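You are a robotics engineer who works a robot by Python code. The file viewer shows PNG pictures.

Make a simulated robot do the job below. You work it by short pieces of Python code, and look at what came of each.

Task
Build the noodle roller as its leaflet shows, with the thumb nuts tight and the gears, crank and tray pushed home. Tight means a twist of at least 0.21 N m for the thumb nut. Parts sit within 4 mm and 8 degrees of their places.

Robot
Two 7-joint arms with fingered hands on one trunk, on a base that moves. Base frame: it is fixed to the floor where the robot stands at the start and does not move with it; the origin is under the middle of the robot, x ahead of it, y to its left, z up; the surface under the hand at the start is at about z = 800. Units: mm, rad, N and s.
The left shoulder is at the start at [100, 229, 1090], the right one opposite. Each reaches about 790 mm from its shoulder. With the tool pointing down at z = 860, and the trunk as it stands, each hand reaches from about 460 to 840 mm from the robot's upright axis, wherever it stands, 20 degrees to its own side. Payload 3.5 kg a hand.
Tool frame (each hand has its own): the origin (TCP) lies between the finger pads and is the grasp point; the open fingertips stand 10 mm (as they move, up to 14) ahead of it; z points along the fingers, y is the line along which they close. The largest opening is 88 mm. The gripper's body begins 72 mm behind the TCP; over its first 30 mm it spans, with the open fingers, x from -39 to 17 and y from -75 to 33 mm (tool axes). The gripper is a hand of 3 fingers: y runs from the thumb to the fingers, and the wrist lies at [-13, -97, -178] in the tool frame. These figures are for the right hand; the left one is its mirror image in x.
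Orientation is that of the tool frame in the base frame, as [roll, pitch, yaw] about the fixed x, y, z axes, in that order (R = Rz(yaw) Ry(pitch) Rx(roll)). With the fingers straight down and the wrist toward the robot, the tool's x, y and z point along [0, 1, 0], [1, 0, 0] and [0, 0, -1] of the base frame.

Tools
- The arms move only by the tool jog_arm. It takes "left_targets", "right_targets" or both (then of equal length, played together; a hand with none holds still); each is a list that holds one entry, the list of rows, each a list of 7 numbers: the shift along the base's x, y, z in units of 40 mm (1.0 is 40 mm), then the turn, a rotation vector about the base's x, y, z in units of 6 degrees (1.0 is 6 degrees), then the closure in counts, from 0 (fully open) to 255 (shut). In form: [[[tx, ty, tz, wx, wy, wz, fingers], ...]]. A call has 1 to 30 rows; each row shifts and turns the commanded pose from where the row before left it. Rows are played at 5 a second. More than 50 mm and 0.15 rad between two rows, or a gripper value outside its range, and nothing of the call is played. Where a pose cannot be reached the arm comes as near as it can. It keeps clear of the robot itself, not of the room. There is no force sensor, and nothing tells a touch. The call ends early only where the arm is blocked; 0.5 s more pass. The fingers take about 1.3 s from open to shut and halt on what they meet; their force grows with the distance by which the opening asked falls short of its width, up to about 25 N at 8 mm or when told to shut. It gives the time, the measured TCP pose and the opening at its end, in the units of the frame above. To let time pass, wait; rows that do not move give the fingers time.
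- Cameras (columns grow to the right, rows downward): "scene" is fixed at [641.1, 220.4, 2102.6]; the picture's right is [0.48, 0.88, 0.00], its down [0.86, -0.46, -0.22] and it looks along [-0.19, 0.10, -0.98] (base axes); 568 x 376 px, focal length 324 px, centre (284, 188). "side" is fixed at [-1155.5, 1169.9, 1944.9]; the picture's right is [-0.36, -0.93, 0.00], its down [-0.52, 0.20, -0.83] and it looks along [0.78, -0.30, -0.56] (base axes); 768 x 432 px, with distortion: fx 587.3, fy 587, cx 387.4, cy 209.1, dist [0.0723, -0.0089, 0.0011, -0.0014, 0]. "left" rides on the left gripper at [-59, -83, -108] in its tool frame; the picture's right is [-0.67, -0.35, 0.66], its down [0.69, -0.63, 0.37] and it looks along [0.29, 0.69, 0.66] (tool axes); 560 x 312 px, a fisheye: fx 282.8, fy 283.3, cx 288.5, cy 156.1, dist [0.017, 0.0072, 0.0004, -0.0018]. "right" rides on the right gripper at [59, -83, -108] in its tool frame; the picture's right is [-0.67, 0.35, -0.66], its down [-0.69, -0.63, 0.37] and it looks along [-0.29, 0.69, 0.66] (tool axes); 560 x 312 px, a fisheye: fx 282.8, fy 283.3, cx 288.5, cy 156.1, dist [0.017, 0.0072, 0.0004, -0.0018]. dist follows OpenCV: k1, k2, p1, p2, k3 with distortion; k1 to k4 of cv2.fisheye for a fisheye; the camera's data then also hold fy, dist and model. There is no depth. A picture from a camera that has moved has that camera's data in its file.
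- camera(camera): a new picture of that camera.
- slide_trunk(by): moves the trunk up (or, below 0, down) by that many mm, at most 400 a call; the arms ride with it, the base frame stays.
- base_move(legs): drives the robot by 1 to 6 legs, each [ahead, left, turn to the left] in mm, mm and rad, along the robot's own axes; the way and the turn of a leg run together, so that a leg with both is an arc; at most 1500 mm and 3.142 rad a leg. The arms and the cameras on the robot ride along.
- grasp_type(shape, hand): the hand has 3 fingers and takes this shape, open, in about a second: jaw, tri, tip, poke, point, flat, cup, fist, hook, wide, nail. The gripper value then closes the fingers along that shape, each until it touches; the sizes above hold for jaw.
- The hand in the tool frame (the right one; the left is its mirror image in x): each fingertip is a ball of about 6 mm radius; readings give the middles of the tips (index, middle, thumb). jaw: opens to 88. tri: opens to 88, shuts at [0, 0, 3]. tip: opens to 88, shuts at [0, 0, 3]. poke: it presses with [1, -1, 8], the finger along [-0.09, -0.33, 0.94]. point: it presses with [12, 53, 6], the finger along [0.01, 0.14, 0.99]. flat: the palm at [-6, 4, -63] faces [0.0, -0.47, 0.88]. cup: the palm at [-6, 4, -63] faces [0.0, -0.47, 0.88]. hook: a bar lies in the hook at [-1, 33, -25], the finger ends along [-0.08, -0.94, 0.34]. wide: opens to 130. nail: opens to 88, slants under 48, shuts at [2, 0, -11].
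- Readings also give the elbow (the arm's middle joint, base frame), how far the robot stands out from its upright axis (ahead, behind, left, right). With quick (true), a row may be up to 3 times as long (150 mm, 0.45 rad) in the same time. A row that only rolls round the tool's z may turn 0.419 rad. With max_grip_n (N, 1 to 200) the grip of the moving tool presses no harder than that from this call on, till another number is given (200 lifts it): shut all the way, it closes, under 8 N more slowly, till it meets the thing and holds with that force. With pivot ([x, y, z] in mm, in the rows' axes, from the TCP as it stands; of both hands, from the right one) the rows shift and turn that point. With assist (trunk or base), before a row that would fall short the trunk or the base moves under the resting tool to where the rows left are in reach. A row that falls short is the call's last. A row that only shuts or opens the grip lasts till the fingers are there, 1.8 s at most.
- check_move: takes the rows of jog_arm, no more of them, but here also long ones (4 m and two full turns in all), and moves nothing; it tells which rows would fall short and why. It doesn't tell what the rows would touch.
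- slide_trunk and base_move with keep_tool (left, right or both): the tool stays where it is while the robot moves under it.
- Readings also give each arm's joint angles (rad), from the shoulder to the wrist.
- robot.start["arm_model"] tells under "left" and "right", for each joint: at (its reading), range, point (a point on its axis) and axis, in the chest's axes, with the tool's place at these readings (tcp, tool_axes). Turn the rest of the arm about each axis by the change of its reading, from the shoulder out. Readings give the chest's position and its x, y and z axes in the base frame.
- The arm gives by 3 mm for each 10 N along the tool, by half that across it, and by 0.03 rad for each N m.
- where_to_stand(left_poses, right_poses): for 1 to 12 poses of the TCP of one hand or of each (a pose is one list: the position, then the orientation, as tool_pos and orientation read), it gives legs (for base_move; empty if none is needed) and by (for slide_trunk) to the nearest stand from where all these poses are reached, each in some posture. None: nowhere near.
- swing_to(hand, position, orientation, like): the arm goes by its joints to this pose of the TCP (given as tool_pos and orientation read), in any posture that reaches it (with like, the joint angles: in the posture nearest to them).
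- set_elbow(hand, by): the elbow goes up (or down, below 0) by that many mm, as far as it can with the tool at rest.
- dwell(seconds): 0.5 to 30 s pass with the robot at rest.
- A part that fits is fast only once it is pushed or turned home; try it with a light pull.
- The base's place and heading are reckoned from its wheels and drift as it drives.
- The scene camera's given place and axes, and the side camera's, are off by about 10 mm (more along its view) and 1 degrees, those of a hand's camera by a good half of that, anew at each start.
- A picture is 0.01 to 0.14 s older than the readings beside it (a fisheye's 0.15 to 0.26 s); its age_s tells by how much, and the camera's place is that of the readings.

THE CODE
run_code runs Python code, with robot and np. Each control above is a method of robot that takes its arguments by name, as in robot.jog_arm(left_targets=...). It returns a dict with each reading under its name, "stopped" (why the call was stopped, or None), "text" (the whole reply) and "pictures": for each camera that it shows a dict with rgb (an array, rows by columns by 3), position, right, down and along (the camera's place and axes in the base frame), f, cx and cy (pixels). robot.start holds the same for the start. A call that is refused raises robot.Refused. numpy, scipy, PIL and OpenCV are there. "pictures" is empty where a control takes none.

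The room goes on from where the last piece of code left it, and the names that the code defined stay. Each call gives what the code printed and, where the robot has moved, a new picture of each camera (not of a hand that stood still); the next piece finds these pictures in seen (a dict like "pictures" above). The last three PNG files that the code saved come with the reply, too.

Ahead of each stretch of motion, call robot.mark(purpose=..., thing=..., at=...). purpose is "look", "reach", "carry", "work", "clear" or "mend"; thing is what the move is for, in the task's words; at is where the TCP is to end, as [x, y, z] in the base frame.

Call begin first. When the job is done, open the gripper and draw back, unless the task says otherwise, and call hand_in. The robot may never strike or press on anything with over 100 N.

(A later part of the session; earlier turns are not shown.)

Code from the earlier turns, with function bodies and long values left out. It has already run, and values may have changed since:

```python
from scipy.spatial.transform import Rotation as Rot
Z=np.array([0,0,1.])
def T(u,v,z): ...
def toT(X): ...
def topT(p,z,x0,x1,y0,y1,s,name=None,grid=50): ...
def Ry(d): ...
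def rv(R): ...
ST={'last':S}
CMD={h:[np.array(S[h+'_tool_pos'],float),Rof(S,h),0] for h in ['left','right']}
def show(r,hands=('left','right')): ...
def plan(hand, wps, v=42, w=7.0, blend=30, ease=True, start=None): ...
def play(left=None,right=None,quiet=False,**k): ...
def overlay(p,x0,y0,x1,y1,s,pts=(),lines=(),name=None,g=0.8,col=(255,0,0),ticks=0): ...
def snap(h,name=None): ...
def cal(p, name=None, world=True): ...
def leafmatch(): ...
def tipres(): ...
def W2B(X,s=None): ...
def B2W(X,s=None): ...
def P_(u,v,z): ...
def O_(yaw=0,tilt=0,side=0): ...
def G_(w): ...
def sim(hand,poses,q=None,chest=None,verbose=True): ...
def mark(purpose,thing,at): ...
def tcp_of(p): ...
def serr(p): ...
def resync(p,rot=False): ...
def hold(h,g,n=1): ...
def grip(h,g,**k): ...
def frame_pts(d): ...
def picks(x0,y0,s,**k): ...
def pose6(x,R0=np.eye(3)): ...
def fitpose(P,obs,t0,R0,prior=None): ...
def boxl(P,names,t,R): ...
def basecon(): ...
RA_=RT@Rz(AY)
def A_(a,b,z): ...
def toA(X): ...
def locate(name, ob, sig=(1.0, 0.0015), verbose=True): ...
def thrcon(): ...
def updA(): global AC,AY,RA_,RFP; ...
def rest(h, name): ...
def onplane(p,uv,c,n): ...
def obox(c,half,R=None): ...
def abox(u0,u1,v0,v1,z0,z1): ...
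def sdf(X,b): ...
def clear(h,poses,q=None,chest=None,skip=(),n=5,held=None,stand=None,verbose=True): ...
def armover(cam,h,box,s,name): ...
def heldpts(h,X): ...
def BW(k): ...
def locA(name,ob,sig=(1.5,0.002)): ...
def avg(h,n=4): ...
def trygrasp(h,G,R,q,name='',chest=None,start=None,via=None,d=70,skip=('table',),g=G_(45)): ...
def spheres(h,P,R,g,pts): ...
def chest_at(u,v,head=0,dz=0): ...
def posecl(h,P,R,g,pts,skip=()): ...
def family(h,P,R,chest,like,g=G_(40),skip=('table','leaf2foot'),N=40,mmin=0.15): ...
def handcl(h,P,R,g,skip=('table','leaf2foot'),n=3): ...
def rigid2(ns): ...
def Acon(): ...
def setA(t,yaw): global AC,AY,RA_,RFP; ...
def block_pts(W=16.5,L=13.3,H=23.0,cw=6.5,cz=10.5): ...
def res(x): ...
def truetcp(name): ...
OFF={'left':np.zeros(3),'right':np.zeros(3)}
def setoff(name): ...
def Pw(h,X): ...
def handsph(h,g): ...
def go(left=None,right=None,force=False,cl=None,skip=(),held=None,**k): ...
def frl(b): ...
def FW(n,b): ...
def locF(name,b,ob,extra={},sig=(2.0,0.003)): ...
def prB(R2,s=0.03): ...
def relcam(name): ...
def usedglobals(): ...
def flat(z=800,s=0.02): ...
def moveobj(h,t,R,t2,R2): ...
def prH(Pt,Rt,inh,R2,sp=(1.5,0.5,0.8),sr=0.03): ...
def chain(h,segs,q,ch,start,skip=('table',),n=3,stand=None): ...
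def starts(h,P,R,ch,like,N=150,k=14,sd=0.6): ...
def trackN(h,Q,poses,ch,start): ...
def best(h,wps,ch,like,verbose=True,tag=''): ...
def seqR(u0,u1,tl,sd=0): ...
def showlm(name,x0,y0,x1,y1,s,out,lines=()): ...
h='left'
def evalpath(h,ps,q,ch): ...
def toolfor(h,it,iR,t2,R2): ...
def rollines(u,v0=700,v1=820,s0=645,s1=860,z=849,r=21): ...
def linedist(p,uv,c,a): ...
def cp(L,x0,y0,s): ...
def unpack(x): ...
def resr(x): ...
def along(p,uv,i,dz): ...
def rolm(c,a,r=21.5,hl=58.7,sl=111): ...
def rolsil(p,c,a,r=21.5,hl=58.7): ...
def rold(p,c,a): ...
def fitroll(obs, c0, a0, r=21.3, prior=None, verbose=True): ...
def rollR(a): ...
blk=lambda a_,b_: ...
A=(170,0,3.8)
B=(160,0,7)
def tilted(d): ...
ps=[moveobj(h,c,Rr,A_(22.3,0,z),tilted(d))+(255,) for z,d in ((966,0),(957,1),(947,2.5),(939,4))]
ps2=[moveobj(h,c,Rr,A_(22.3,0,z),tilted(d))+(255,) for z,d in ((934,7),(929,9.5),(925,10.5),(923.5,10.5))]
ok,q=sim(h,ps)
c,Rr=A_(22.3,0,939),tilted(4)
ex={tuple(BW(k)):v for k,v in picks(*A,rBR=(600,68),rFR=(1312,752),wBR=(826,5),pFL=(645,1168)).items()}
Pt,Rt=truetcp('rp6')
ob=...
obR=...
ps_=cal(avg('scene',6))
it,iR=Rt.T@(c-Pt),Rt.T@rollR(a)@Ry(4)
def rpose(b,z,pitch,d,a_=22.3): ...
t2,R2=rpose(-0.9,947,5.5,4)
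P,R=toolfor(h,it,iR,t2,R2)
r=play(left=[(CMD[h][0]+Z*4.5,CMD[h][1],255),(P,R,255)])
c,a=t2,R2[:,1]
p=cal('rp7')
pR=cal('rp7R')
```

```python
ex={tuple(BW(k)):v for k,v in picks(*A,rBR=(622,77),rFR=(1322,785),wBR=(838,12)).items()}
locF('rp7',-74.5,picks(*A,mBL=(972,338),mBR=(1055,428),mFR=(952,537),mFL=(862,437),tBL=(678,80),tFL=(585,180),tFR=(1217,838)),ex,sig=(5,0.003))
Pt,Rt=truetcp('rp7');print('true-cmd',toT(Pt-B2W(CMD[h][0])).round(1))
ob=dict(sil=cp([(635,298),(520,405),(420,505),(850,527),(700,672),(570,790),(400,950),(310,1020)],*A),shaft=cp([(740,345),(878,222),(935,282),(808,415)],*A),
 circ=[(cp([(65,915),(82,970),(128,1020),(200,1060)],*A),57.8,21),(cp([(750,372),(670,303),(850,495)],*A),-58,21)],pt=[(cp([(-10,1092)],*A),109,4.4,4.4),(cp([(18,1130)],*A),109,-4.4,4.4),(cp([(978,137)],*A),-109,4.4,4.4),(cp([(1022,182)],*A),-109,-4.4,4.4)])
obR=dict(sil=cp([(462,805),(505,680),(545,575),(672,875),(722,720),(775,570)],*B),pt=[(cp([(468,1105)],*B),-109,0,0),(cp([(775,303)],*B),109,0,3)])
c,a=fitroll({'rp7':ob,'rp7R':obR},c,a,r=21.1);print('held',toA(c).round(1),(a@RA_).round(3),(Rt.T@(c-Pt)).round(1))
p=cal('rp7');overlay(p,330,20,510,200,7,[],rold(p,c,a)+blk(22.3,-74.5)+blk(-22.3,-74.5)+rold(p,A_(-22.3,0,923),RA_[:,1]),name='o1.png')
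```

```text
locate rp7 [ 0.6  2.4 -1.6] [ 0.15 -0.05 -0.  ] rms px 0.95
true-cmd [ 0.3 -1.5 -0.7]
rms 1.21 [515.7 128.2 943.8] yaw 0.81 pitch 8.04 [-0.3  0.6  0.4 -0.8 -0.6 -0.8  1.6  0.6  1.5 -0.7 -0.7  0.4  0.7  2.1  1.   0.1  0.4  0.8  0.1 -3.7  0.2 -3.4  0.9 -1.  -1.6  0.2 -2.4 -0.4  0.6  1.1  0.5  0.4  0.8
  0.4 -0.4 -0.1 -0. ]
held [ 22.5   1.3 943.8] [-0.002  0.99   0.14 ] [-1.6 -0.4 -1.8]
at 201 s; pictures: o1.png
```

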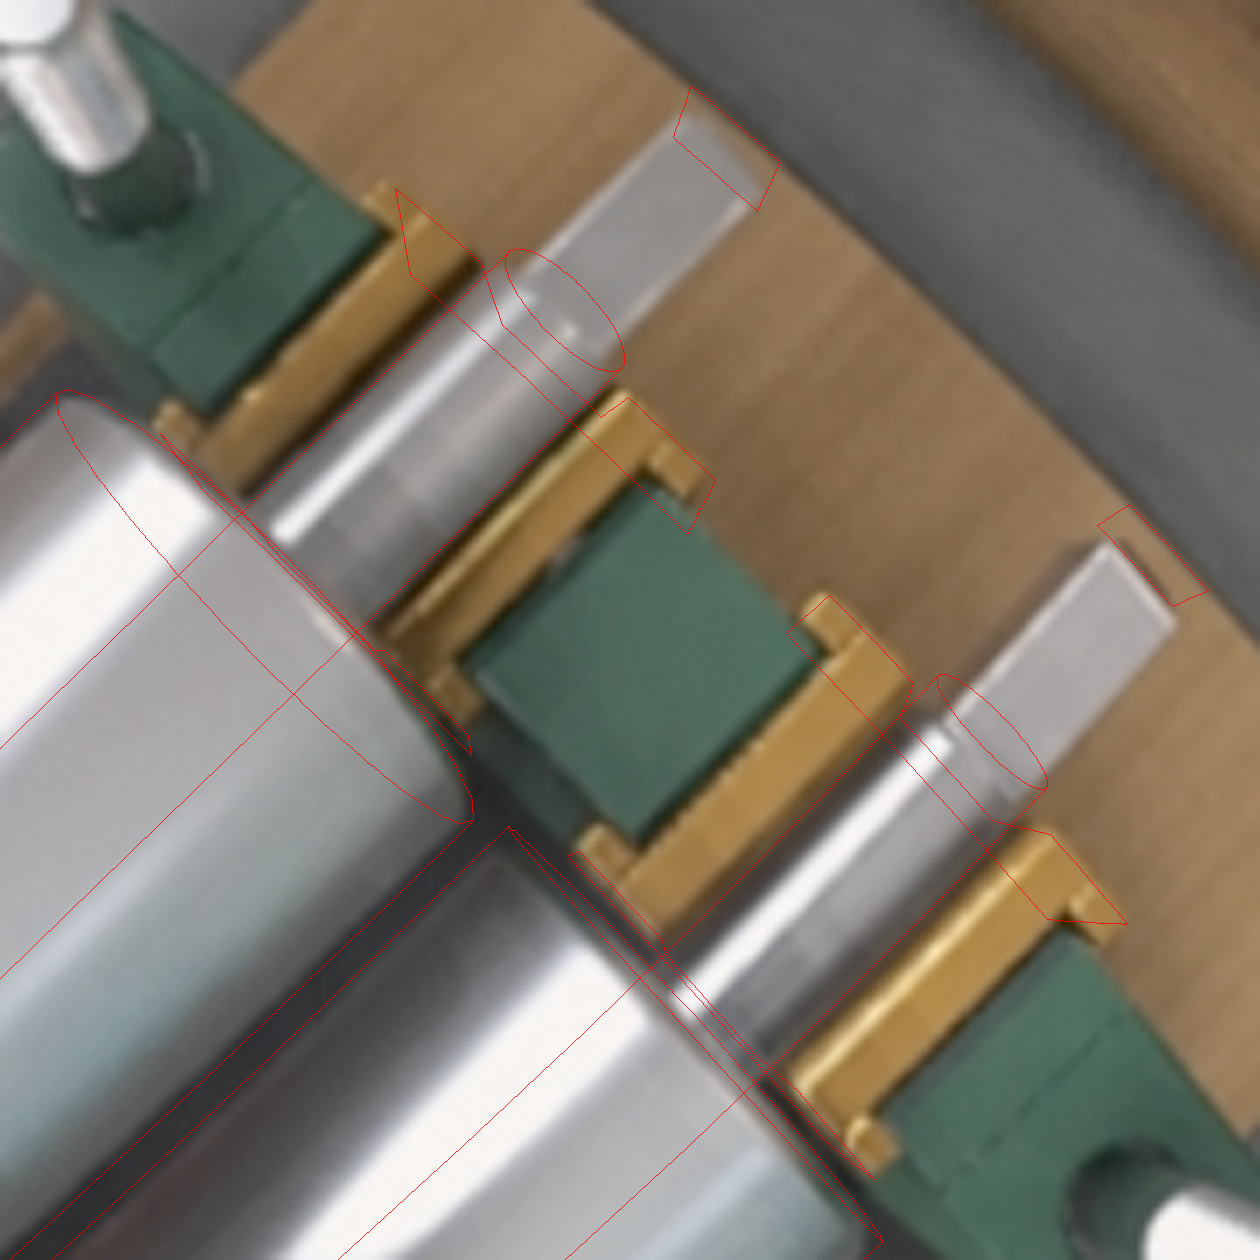

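```python
OFF[h]=Pt-B2W(CMD[h][0])
it,iR=Rt.T@(c-Pt),Rt.T@rollR(a)@Ry(4)
ps=[toolfor(h,it,iR,*rpose(*x))+(255,) for x in ((-0.5,944.8,8,4),(-2.0,944.8,8,4),(-1.8,942,5.8,4),(-1.2,938.5,3.2,4.5),(-0.7,935,1,5))]
r=go(left=ps,skip=('frameL','frameR','rollF','rollF2'));print(r['left_fingertips'])
t2,R2=rpose(-0.7,935,1,5);c,a=t2,R2[:,1]
rest(h,'rp8');relcam('rp8');p=cal('rp8');snap('right','rp8R')
overlay(p,170,0,520,312,3.8,[],rold(p,c,a)+blk(22.3,-74.5)+blk(22.3,74.5),name='o1.png')
pR=cal('rp8R');overlay(pR,160,0,320,170,7,[],rold(pR,c,a)+blk(22.3,-74.5)+blk(22.3,74.5),name='o2.png')
```

```text
left ok rows 5 min margin 0.65 j2 row 1 err 0.1 camgap 102 max dq 0.03 elbow zmin 1129 end elb [ 315.  354. 1129.] q [ 1.37  0.29 -0.97  0.93  1.75 -1.82  1.41]
  clear: [('rod5474', (40, 'palm', 4)), ('rod54-74', (57, 'fing', 1)), ('rod-5474', (86, 'thumb', 4)), ('wood', (88, 'fing', 4))]
t 202.3 stopped None base [-73.6, 111.6, 0.324] chest [-74.7, 110.9, 1196.4]
left T [516.4 124.4 937.7] err [ 1.9 -4.9  3.9] rot err [ 0.04 -0.09  0.11] w 33.1 elb [ 314.  353. 1135.] q [ 1.37  0.29 -0.97  0.94  1.75 -1.82  1.43]
[[-6.6, 24.3, 3.8], [9.5, 24.1, 2.9], [1.1, -22.9, 2.6]]
left settled [514.9 126.2 936.8] err [ 0.4 -2.9  3. ] [ 0.08 -0.19 -0.01]
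at 202 s; pictures: scene, left, side, o1.png, o2.png
```

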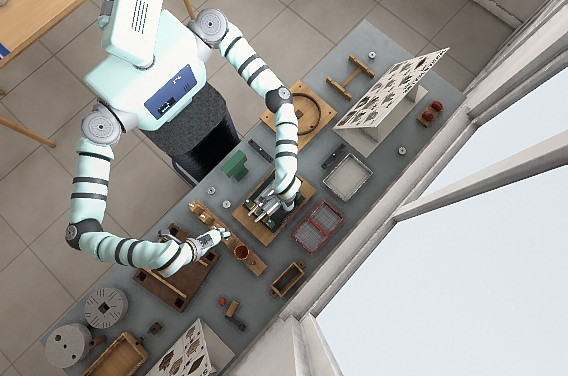

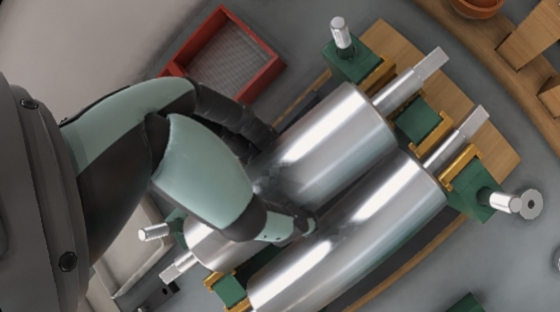

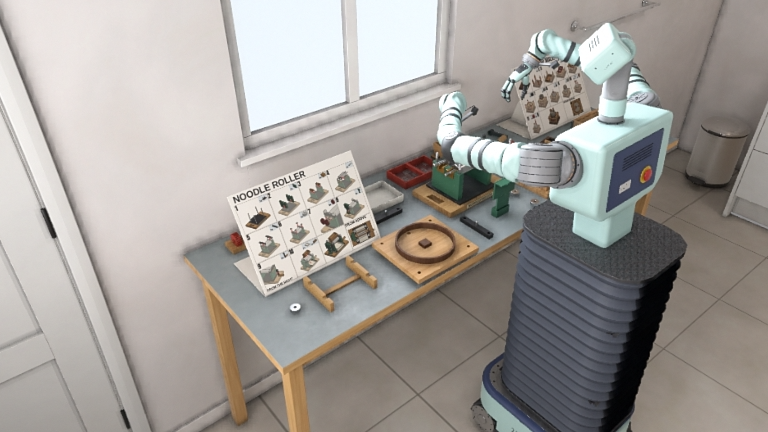

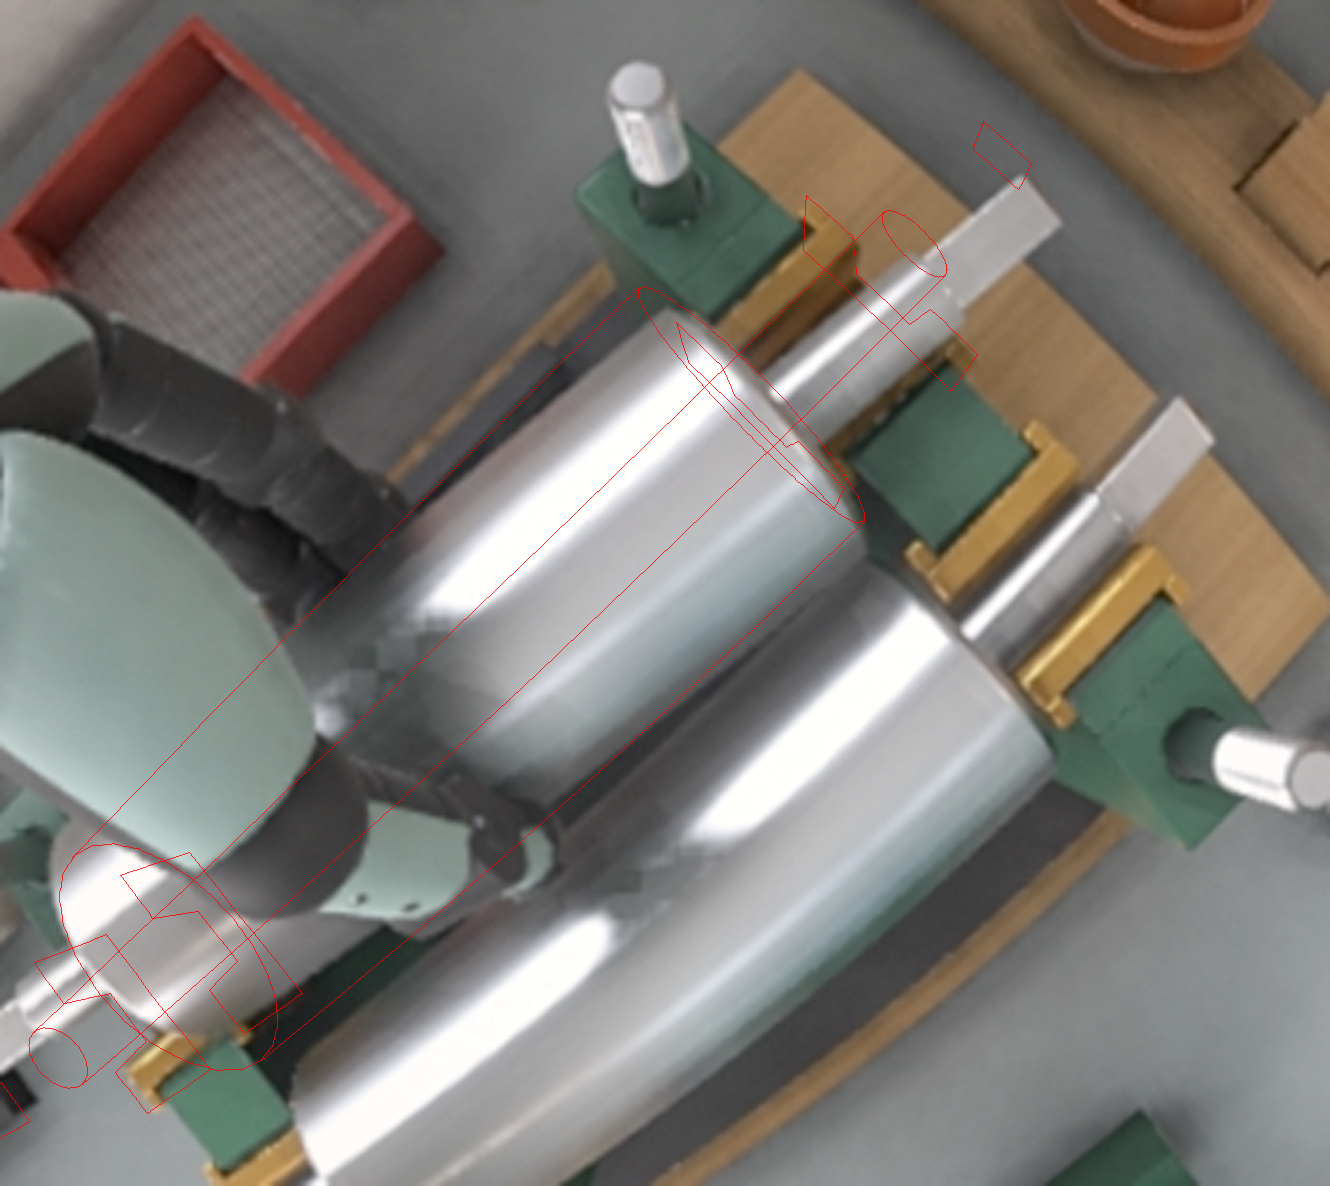

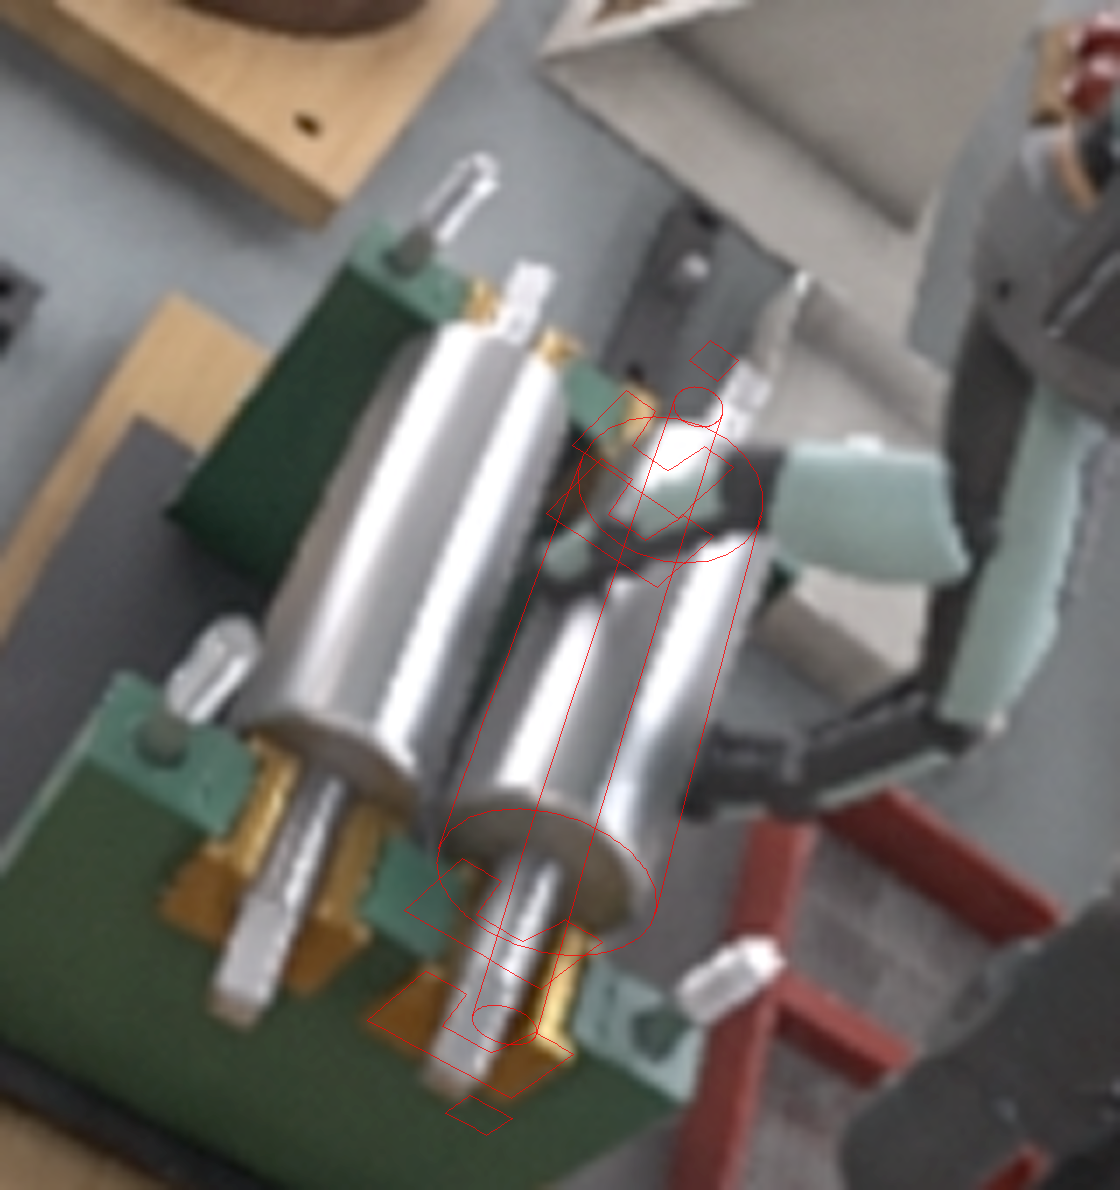

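```python
ex={tuple(BW(k)):v for k,v in picks(*A,rBR=(640,85),rFR=(1315,778),wBR=(798,68)).items()}
locF('rp8',-74.5,picks(*A,mBL=(948,365),mBR=(1037,452),mFR=(940,552),mFL=(848,460),tBL=(690,125),tFL=(573,195),tFR=(1190,850)),ex,sig=(5,0.003))
Pt,Rt=truetcp('rp8');print('true-cmd',toT(Pt-B2W(CMD[h][0])).round(1))
ob=dict(sil=cp([(660,313),(530,415),(420,510),(858,545),(700,680),(570,790),(380,930),(260,1015)],*A),shaft=cp([(765,375),(905,258),(965,322),(830,440)],*A),
 circ=[(cp([(48,880),(65,935),(105,990),(170,1030)],*A),57.8,21),(cp([(775,400),(695,320),(850,500)],*A),-58,21)],pt=[(cp([(1020,177)],*A),-109,4.4,4.4),(cp([(1063,222)],*A),-109,-4.4,4.4)])
obR=dict(sil=cp([(445,820),(490,700),(535,590),(660,895),(705,750),(765,580)],*B),pt=[(cp([(447,1080)],*B),-109,0,0),(cp([(750,372)],*B),109,0,3)])
c,a=fitroll({'rp8':ob,'rp8R':obR},c,a,r=21.1);print('held',toA(c).round(1),(a@RA_).round(3),(Rt.T@(c-Pt)).round(1),(Rt.T@a).round(3))
for s_ in (-88,-62,62,88): print(toA(c+a*s_).round(1))
p=cal('rp8');overlay(p,170,0,520,312,3.8,[],rold(p,c,a)+blk(22.3,-74.5)+blk(22.3,74.5),name='o1.png')
```

```text
locate rp8 [ 1.1  1.4 -0.2] [-0.   -0.19 -0.12] rms px 1.65
true-cmd [ 1.  -1.4  2.8]
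rms 1.00 [517.2 126.2 938.4] yaw -3.92 pitch 1.86 [-0.   0.9  0.3 -3.3 -1.9  0.   0.2  0.5 -0.2  0.1 -0.3  0.5  0.   0.5  0.5  0.8  0.1  0.1  0.4 -0.7 -0.9 -0.4 -0.4 -0.6  0.9  2.2  1.2  0.  -0.8  0.8  0.3  2.2 -0. ]
held [ 23.9  -0.7 938.4] [0.081 0.996 0.032] [-1.7  0.5 -2.3] [ 0.988 -0.001 -0.152]
[ 16.8 -88.3 935.6]
[ 18.9 -62.4 936.4]
[ 28.9  61.1 940.5]
[ 31.   87.  941.3]
at 202 s; pictures: o1.png
```

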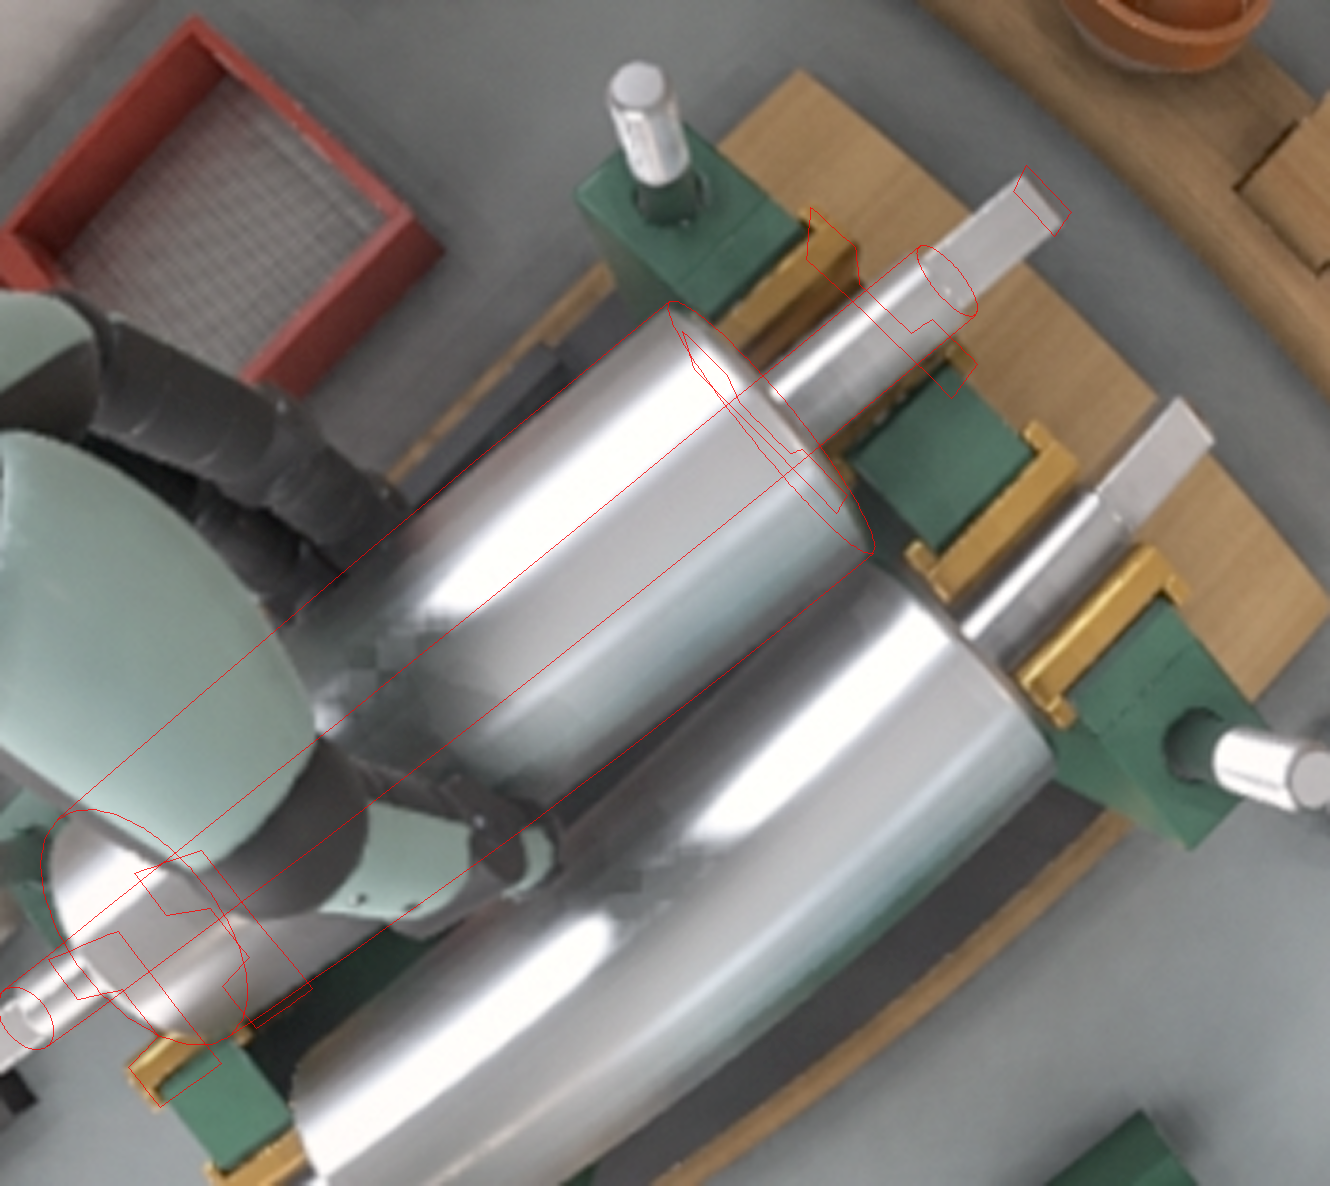

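```python
OFF[h]=T(0.9,-1.8,1.2)
it,iR=Rt.T@(c-Pt),Rt.T@rollR(a)@Ry(5)
P1,R1_=toolfor(h,it,iR,*rpose(-0.5,938.8,0.3,5))
print(toT(P1-CMD[h][0]).round(1),np.degrees(RA_.T@rv(R1_@CMD[h][1].T)).round(1))
ps=plan(h,[(P1,R1_,255)],w=2.0,ease=False)
r=go(left=ps,skip=('frameL','frameR','rollF','rollF2'));print(r['left_fingertips'])
t2,R2=rpose(-0.5,938.8,0.3,5);c,a=t2,R2[:,1]
rest(h,'rp9');relcam('rp9');p=cal('rp9');snap('right','rp9R')
overlay(p,170,0,520,312,3.8,[],rold(p,c,a)+blk(22.3,-74.5)+blk(22.3,74.5),name='o1.png')
pR=cal('rp9R');overlay(pR,160,0,320,170,7,[],rold(pR,c,a)+blk(22.3,-74.5)+blk(22.3,74.5),name='o2.png')
```

```text
[-1.7  0.4  1.9] [-1.4  0.1  4.8]
left ok rows 3 min margin 0.71 j2 row 0 err 0.0 camgap 102 max dq 0.03 elbow zmin 1127 end elb [ 314.  364. 1127.] q [ 1.35  0.33 -0.96  0.99  1.75 -1.8   1.51]
  clear: [('rod5474', (35, 'palm', 2)), ('rod54-74', (61, 'fing', 0)), ('rod-5474', (84, 'thumb', 2)), ('wood', (89, 'fing', 0))]
t 203.2 stopped None base [-73.6, 111.6, 0.324] chest [-73.4, 110.5, 1196.6]
left T [513.4 125.6 934.4] err [ 0.5 -4.1 -1.3] rot err [ 0.06  0.2  -0.22] w 33.2 elb [ 314.  365. 1130.] q [ 1.35  0.32 -0.97  1.01  1.75 -1.81  1.53]
[[-6.6, 24.3, 3.8], [9.0, 24.9, 2.7], [1.1, -22.9, 2.6]]
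left settled [513.4 126.8 937. ] err [ 0.5 -2.7  1.3] [ 0.09  0.07 -0.27]
at 203 s; pictures: scene, left, side, o1.png, o2.png
```

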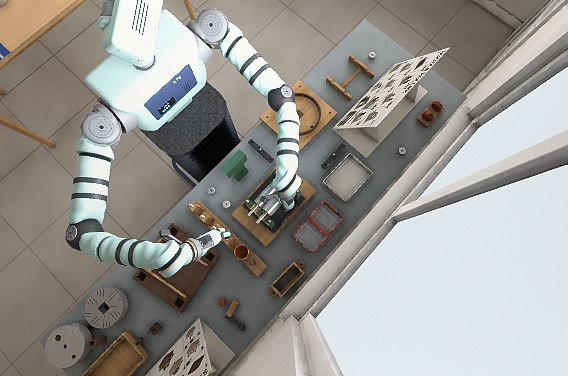

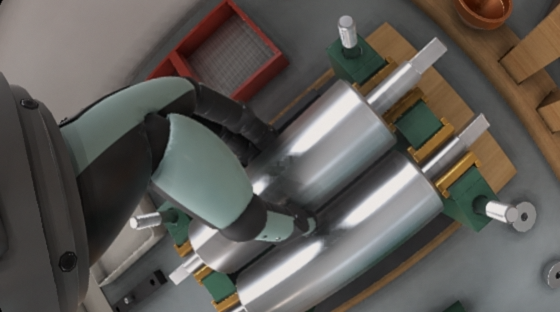

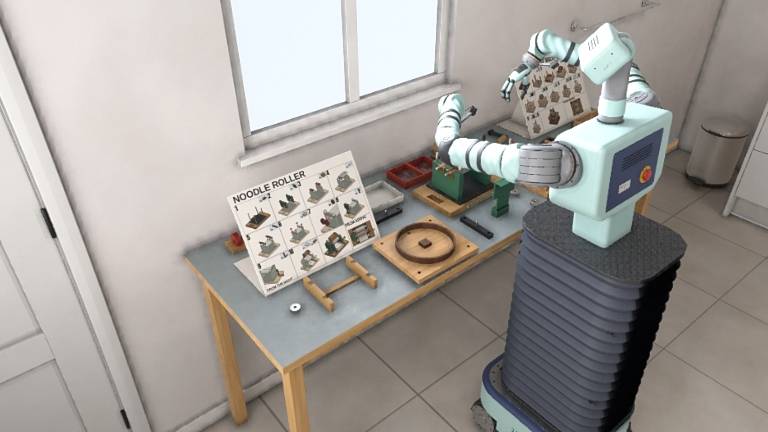

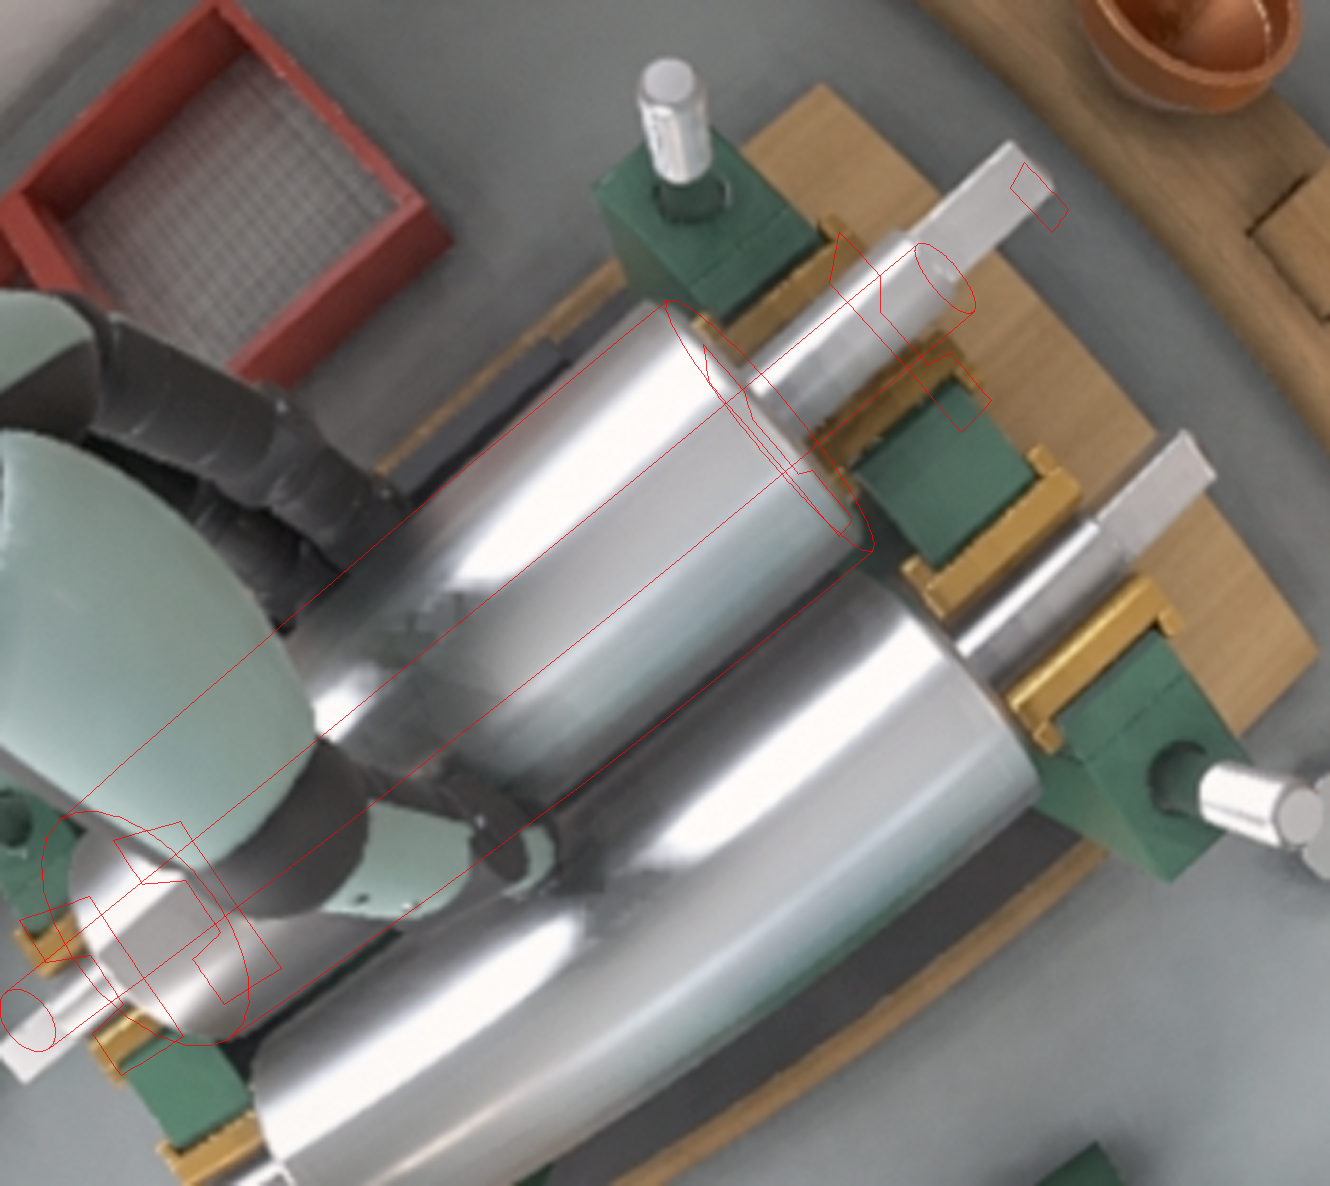

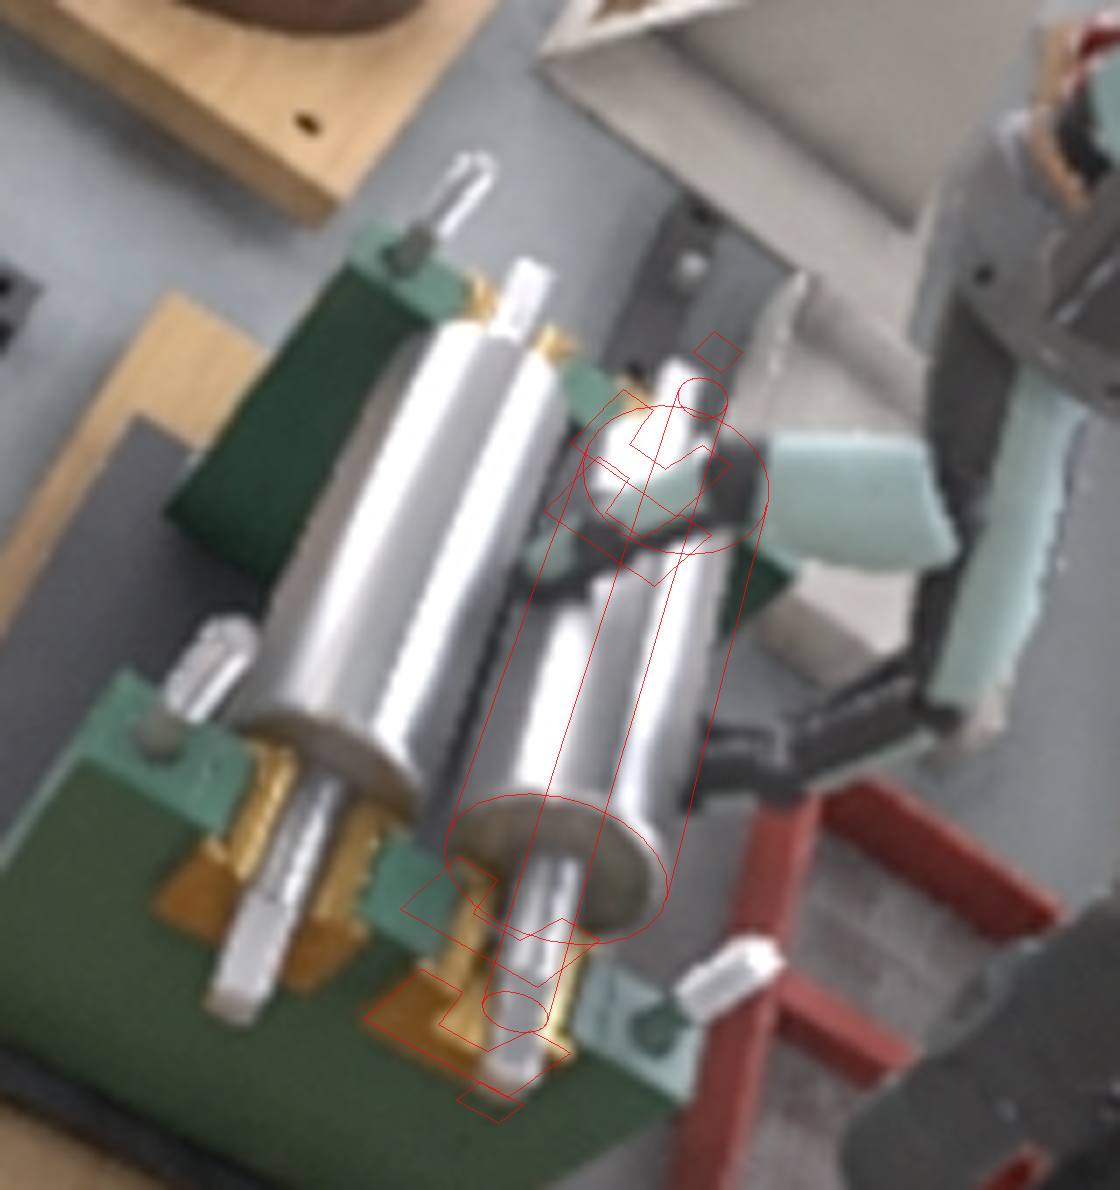

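```python
ex={tuple(BW(k)):v for k,v in picks(*A,rBR=(668,78),rFR=(1300,815),wBR=(822,82)).items()}
locF('rp9',-74.5,picks(*A,mBL=(955,378),mBR=(1042,473),mFR=(935,568),mFL=(852,467),tBL=(715,125),tFL=(588,187),tFR=(1168,885)),ex,sig=(5,0.003))
Pt,Rt=truetcp('rp9');print('true-cmd',toT(Pt-B2W(CMD[h][0])).round(1))
ob=dict(sil=cp([(645,303),(525,405),(415,507),(855,548),(700,680),(565,790),(380,935),(260,1025)],*A),shaft=cp([(745,365),(895,232),(958,300),(815,432)],*A),
 circ=[(cp([(68,890),(85,940),(125,995),(185,1038)],*A),57.8,21),(cp([(760,395),(685,315),(850,505)],*A),-58,21)],pt=[(cp([(1010,142)],*A),-109,4.4,4.4),(cp([(1056,190)],*A),-109,-4.4,4.4),(cp([(25,1085)],*A),109,-4.4,4.4)])
obR=dict(sil=cp([(455,805),(490,700),(525,600),(665,880),(697,740),(735,570)],*B),pt=[(cp([(503,1088)],*B),-109,0,0),(cp([(682,372)],*B),109,0,3)])
c,a=fitroll({'rp9':ob,'rp9R':obR},c,a,r=21.1);print('held',toA(c).round(1),(a@RA_).round(3),(Rt.T@(c-Pt)).round(1),(Rt.T@a).round(3))
for s_ in (-88,-62,62,88): print(toA(c+a*s_).round(1))
```

```text
locate rp9 [-1.8  1.2 -2.9] [-0.04  0.09  0.53] rms px 1.81
true-cmd [-0.8 -1.7 -1.6]
rms 1.09 [514.  126.5 935.2] yaw 1.43 pitch -3.49 [-0.4  0.8  0.6 -0.1 -0.2 -0.2  0.1  0.4  0.5  0.3  0.1  0.7  0.2  0.1  0.7  1.8  0.1  0.6  0.4 -0.2 -0.7  0.2 -1.  -5.4  0.8 -0.1 -0.5 -1.  -0.   0.6  1.2 -0.1 -0.6
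  0.9 -0.4]
held [ 20.7  -0.4 935.2] [-0.012  0.998 -0.061] [-1.7  1.  -1.7] [ 0.997  0.014 -0.081]
[ 21.8 -88.2 940.6]
[ 21.5 -62.3 939. ]
[ 20.   61.5 931.4]
[ 19.7  87.4 929.8]
at 203 s; pictures: none, as the robot has not moved
```

```python
OFF[h]=Pt-B2W(CMD[h][0])
it,iR=Rt.T@(c-Pt),Rt.T@rollR(a)@Ry(5)
mark('carry','roller',A_(22.3,0,924))
ps=[toolfor(h,it,iR,*rpose(*x))+(255,) for x in ((-0.3,934,-2.2,6,21.9),(-0.2,930.5,-1.0,8,22.1),(0,927,-0.3,10,22.3),(0,923.7,0,10.5,22.3))]
r=go(left=ps,skip=('frameL','frameR','rollF','rollF2'));print(r['left_fingertips'])
t2,R2=rpose(0,923.3,0,10);c,a=t2,R2[:,1]
rest(h,'rp10');relcam('rp10');p=cal('rp10');snap('right','rp10R')
overlay(p,170,0,520,312,3.8,[],rold(p,c,a)+blk(22.3,-74.5)+blk(22.3,74.5),name='o1.png')
pR=cal('rp10R');overlay(pR,160,0,320,170,7,[],rold(pR,c,a),name='o2.png')
```

```text
left ok rows 4 min margin 0.62 j2 row 3 err 0.0 camgap 102 max dq 0.09 elbow zmin 1130 end elb [ 315.  327. 1135.] q [ 1.4   0.22 -0.97  0.74  1.81 -1.87  1.4 ]
  clear: [('rod5474', (35, 'palm', 3)), ('rod54-74', (62, 'fing', 1)), ('wood', (79, 'fing', 3)), ('rod-5474', (86, 'thumb', 0))]
t 204.3 stopped None base [-73.6, 111.6, 0.324] chest [-73.8, 110.2, 1196.7]
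left T [514.6 125.4 926.4] err [ 0.2 -4.8  1.9] rot err [ 0.31  0.05 -0.18] w 32.9 elb [ 313.  324. 1137.] q [ 1.41  0.21 -0.97  0.74  1.81 -1.88  1.42]
[[-4.1, 23.5, 2.7], [9.8, 24.6, 3.1], [0.4, -22.9, 2.3]]
left settled [514.4 125.2 927.5] err [ 0.1 -4.9  3. ] [ 0.18  0.11 -0.19]
at 204 s; pictures: scene, left, side, o1.png, o2.png
```

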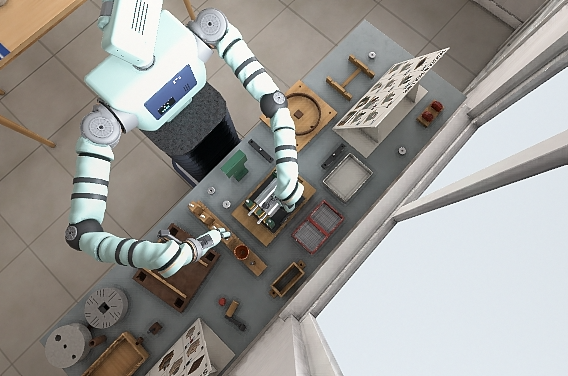

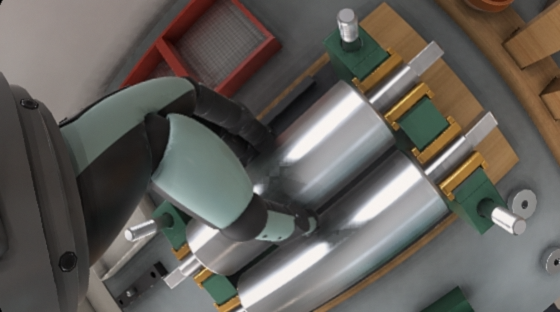

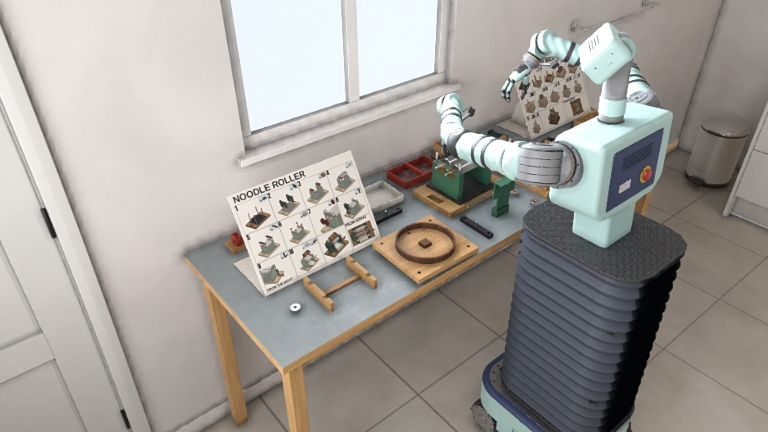

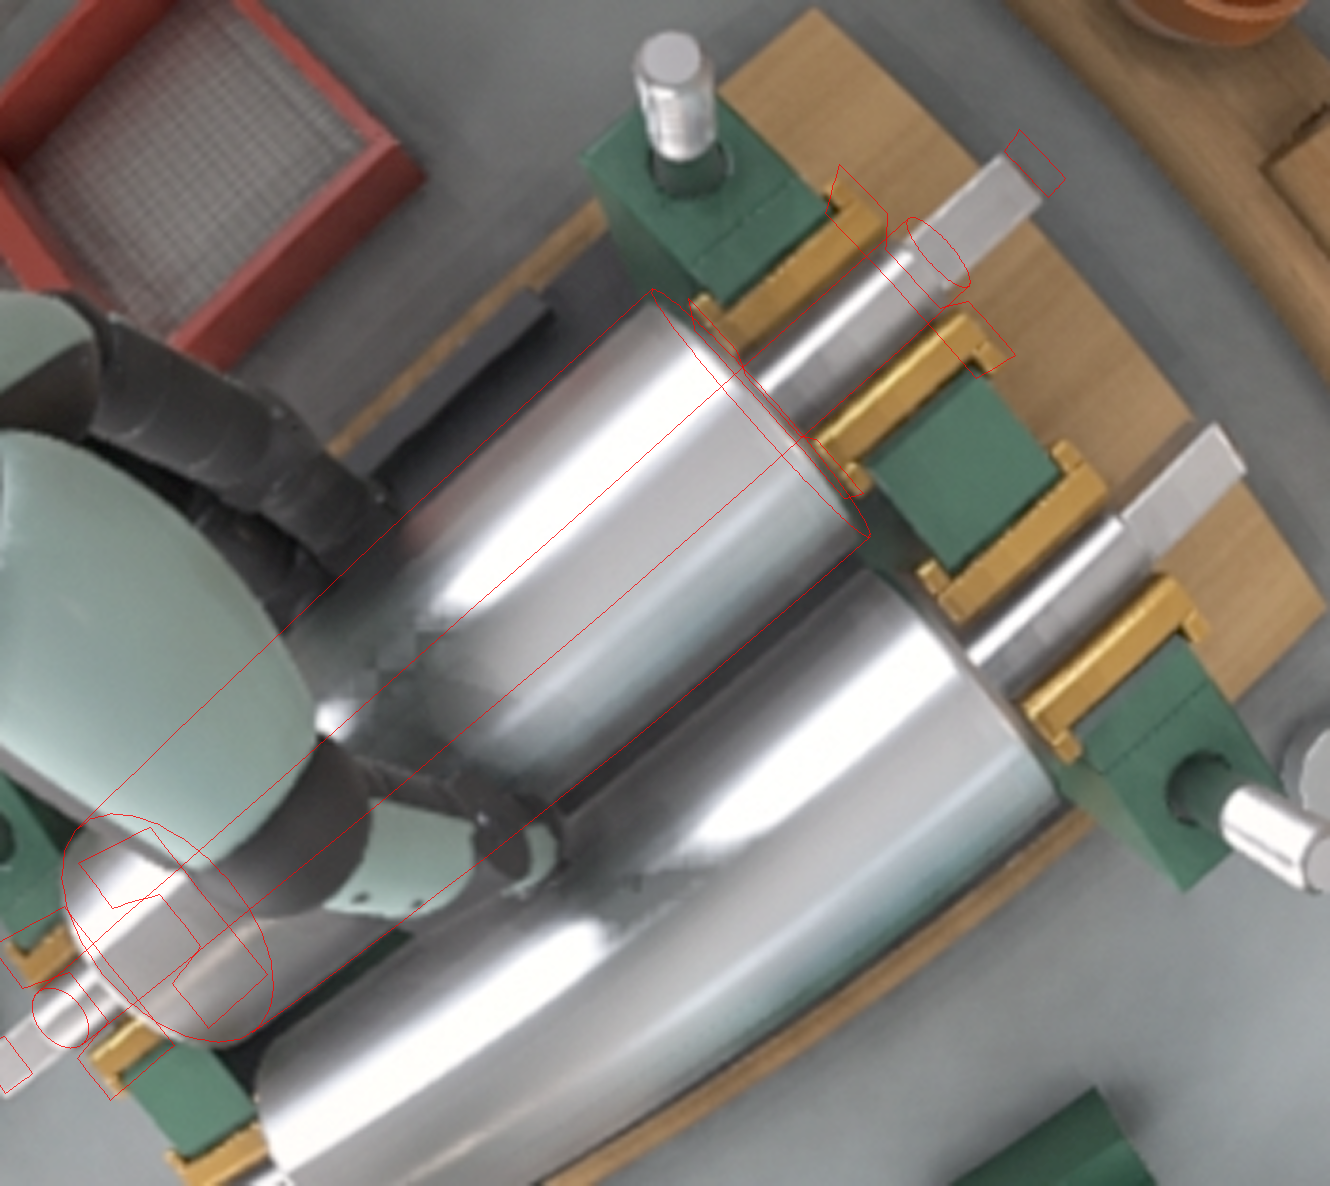

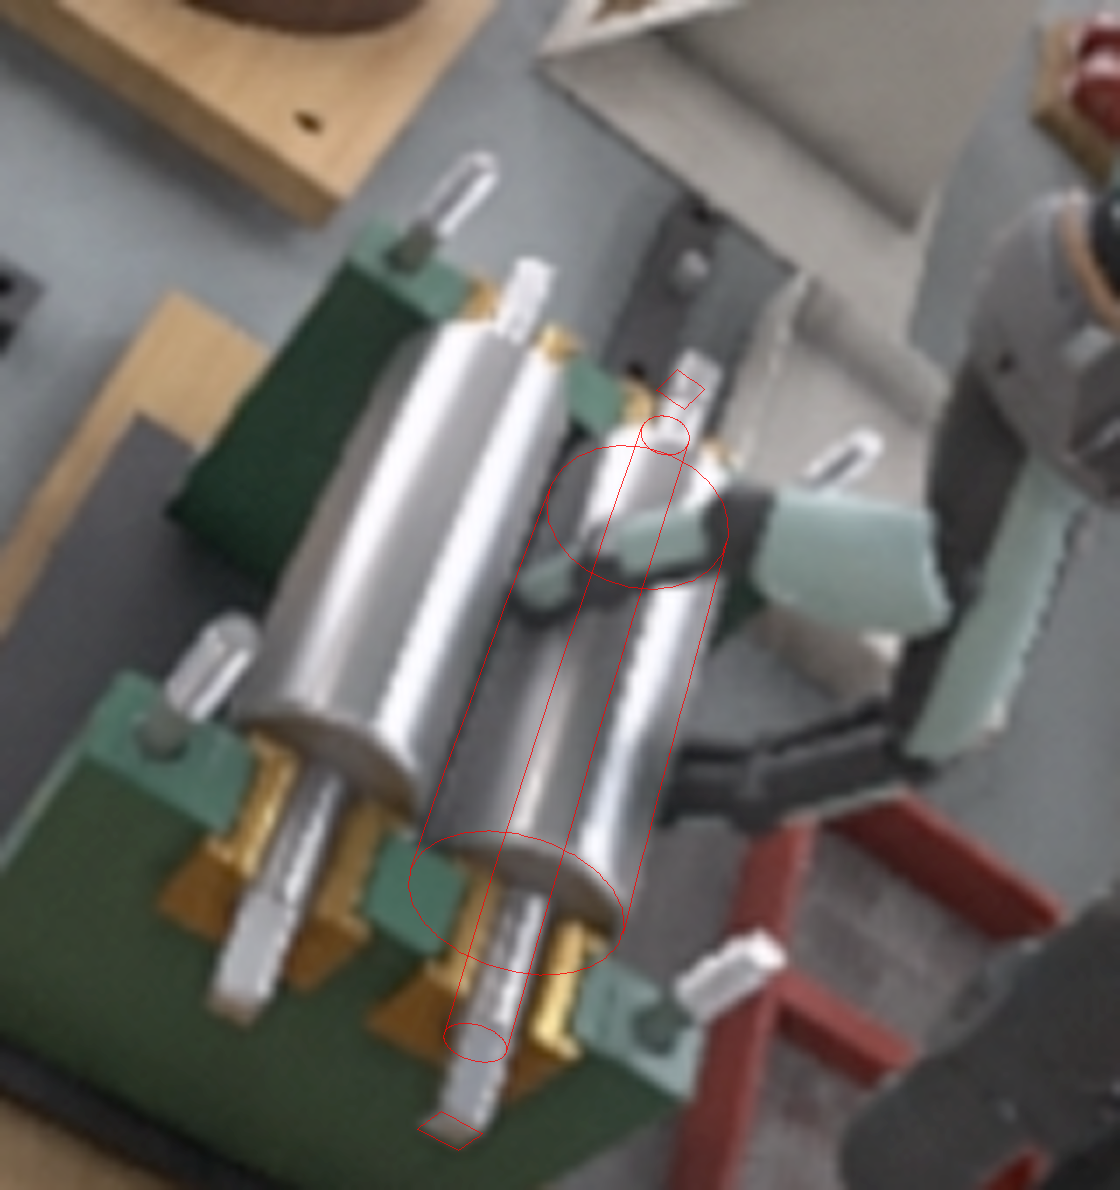

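```python
import inspect
pL=snap('left','rq0');pR=snap('right','rq0R')
overlay(pL,0,0,560,312,2,name='a.png')
overlay(pR,140,0,320,170,6,name='b.png')
show(ST['last'])
```

```text
t 204.3 stopped None base [-73.6, 111.6, 0.324] chest [-73.8, 110.2, 1196.7]
left T [514.6 125.4 926.4] err [ 0.2 -4.8  1.9] rot err [ 0.31  0.05 -0.18] w 32.9 elb [ 313.  324. 1137.] q [ 1.41  0.21 -0.97  0.74  1.81 -1.88  1.42]
right T [ 482.8 -107.6 1103.1] err [ 0.9 -4.6 -2. ] rot err [ 0.24 -0.02 -0.23] w 46.1 elb [ 219. -335. 1202.] q [ 1.21  1.19 -0.74  1.57  2.39 -1.6  -0.16]
at 204 s; pictures: a.png, b.png
```

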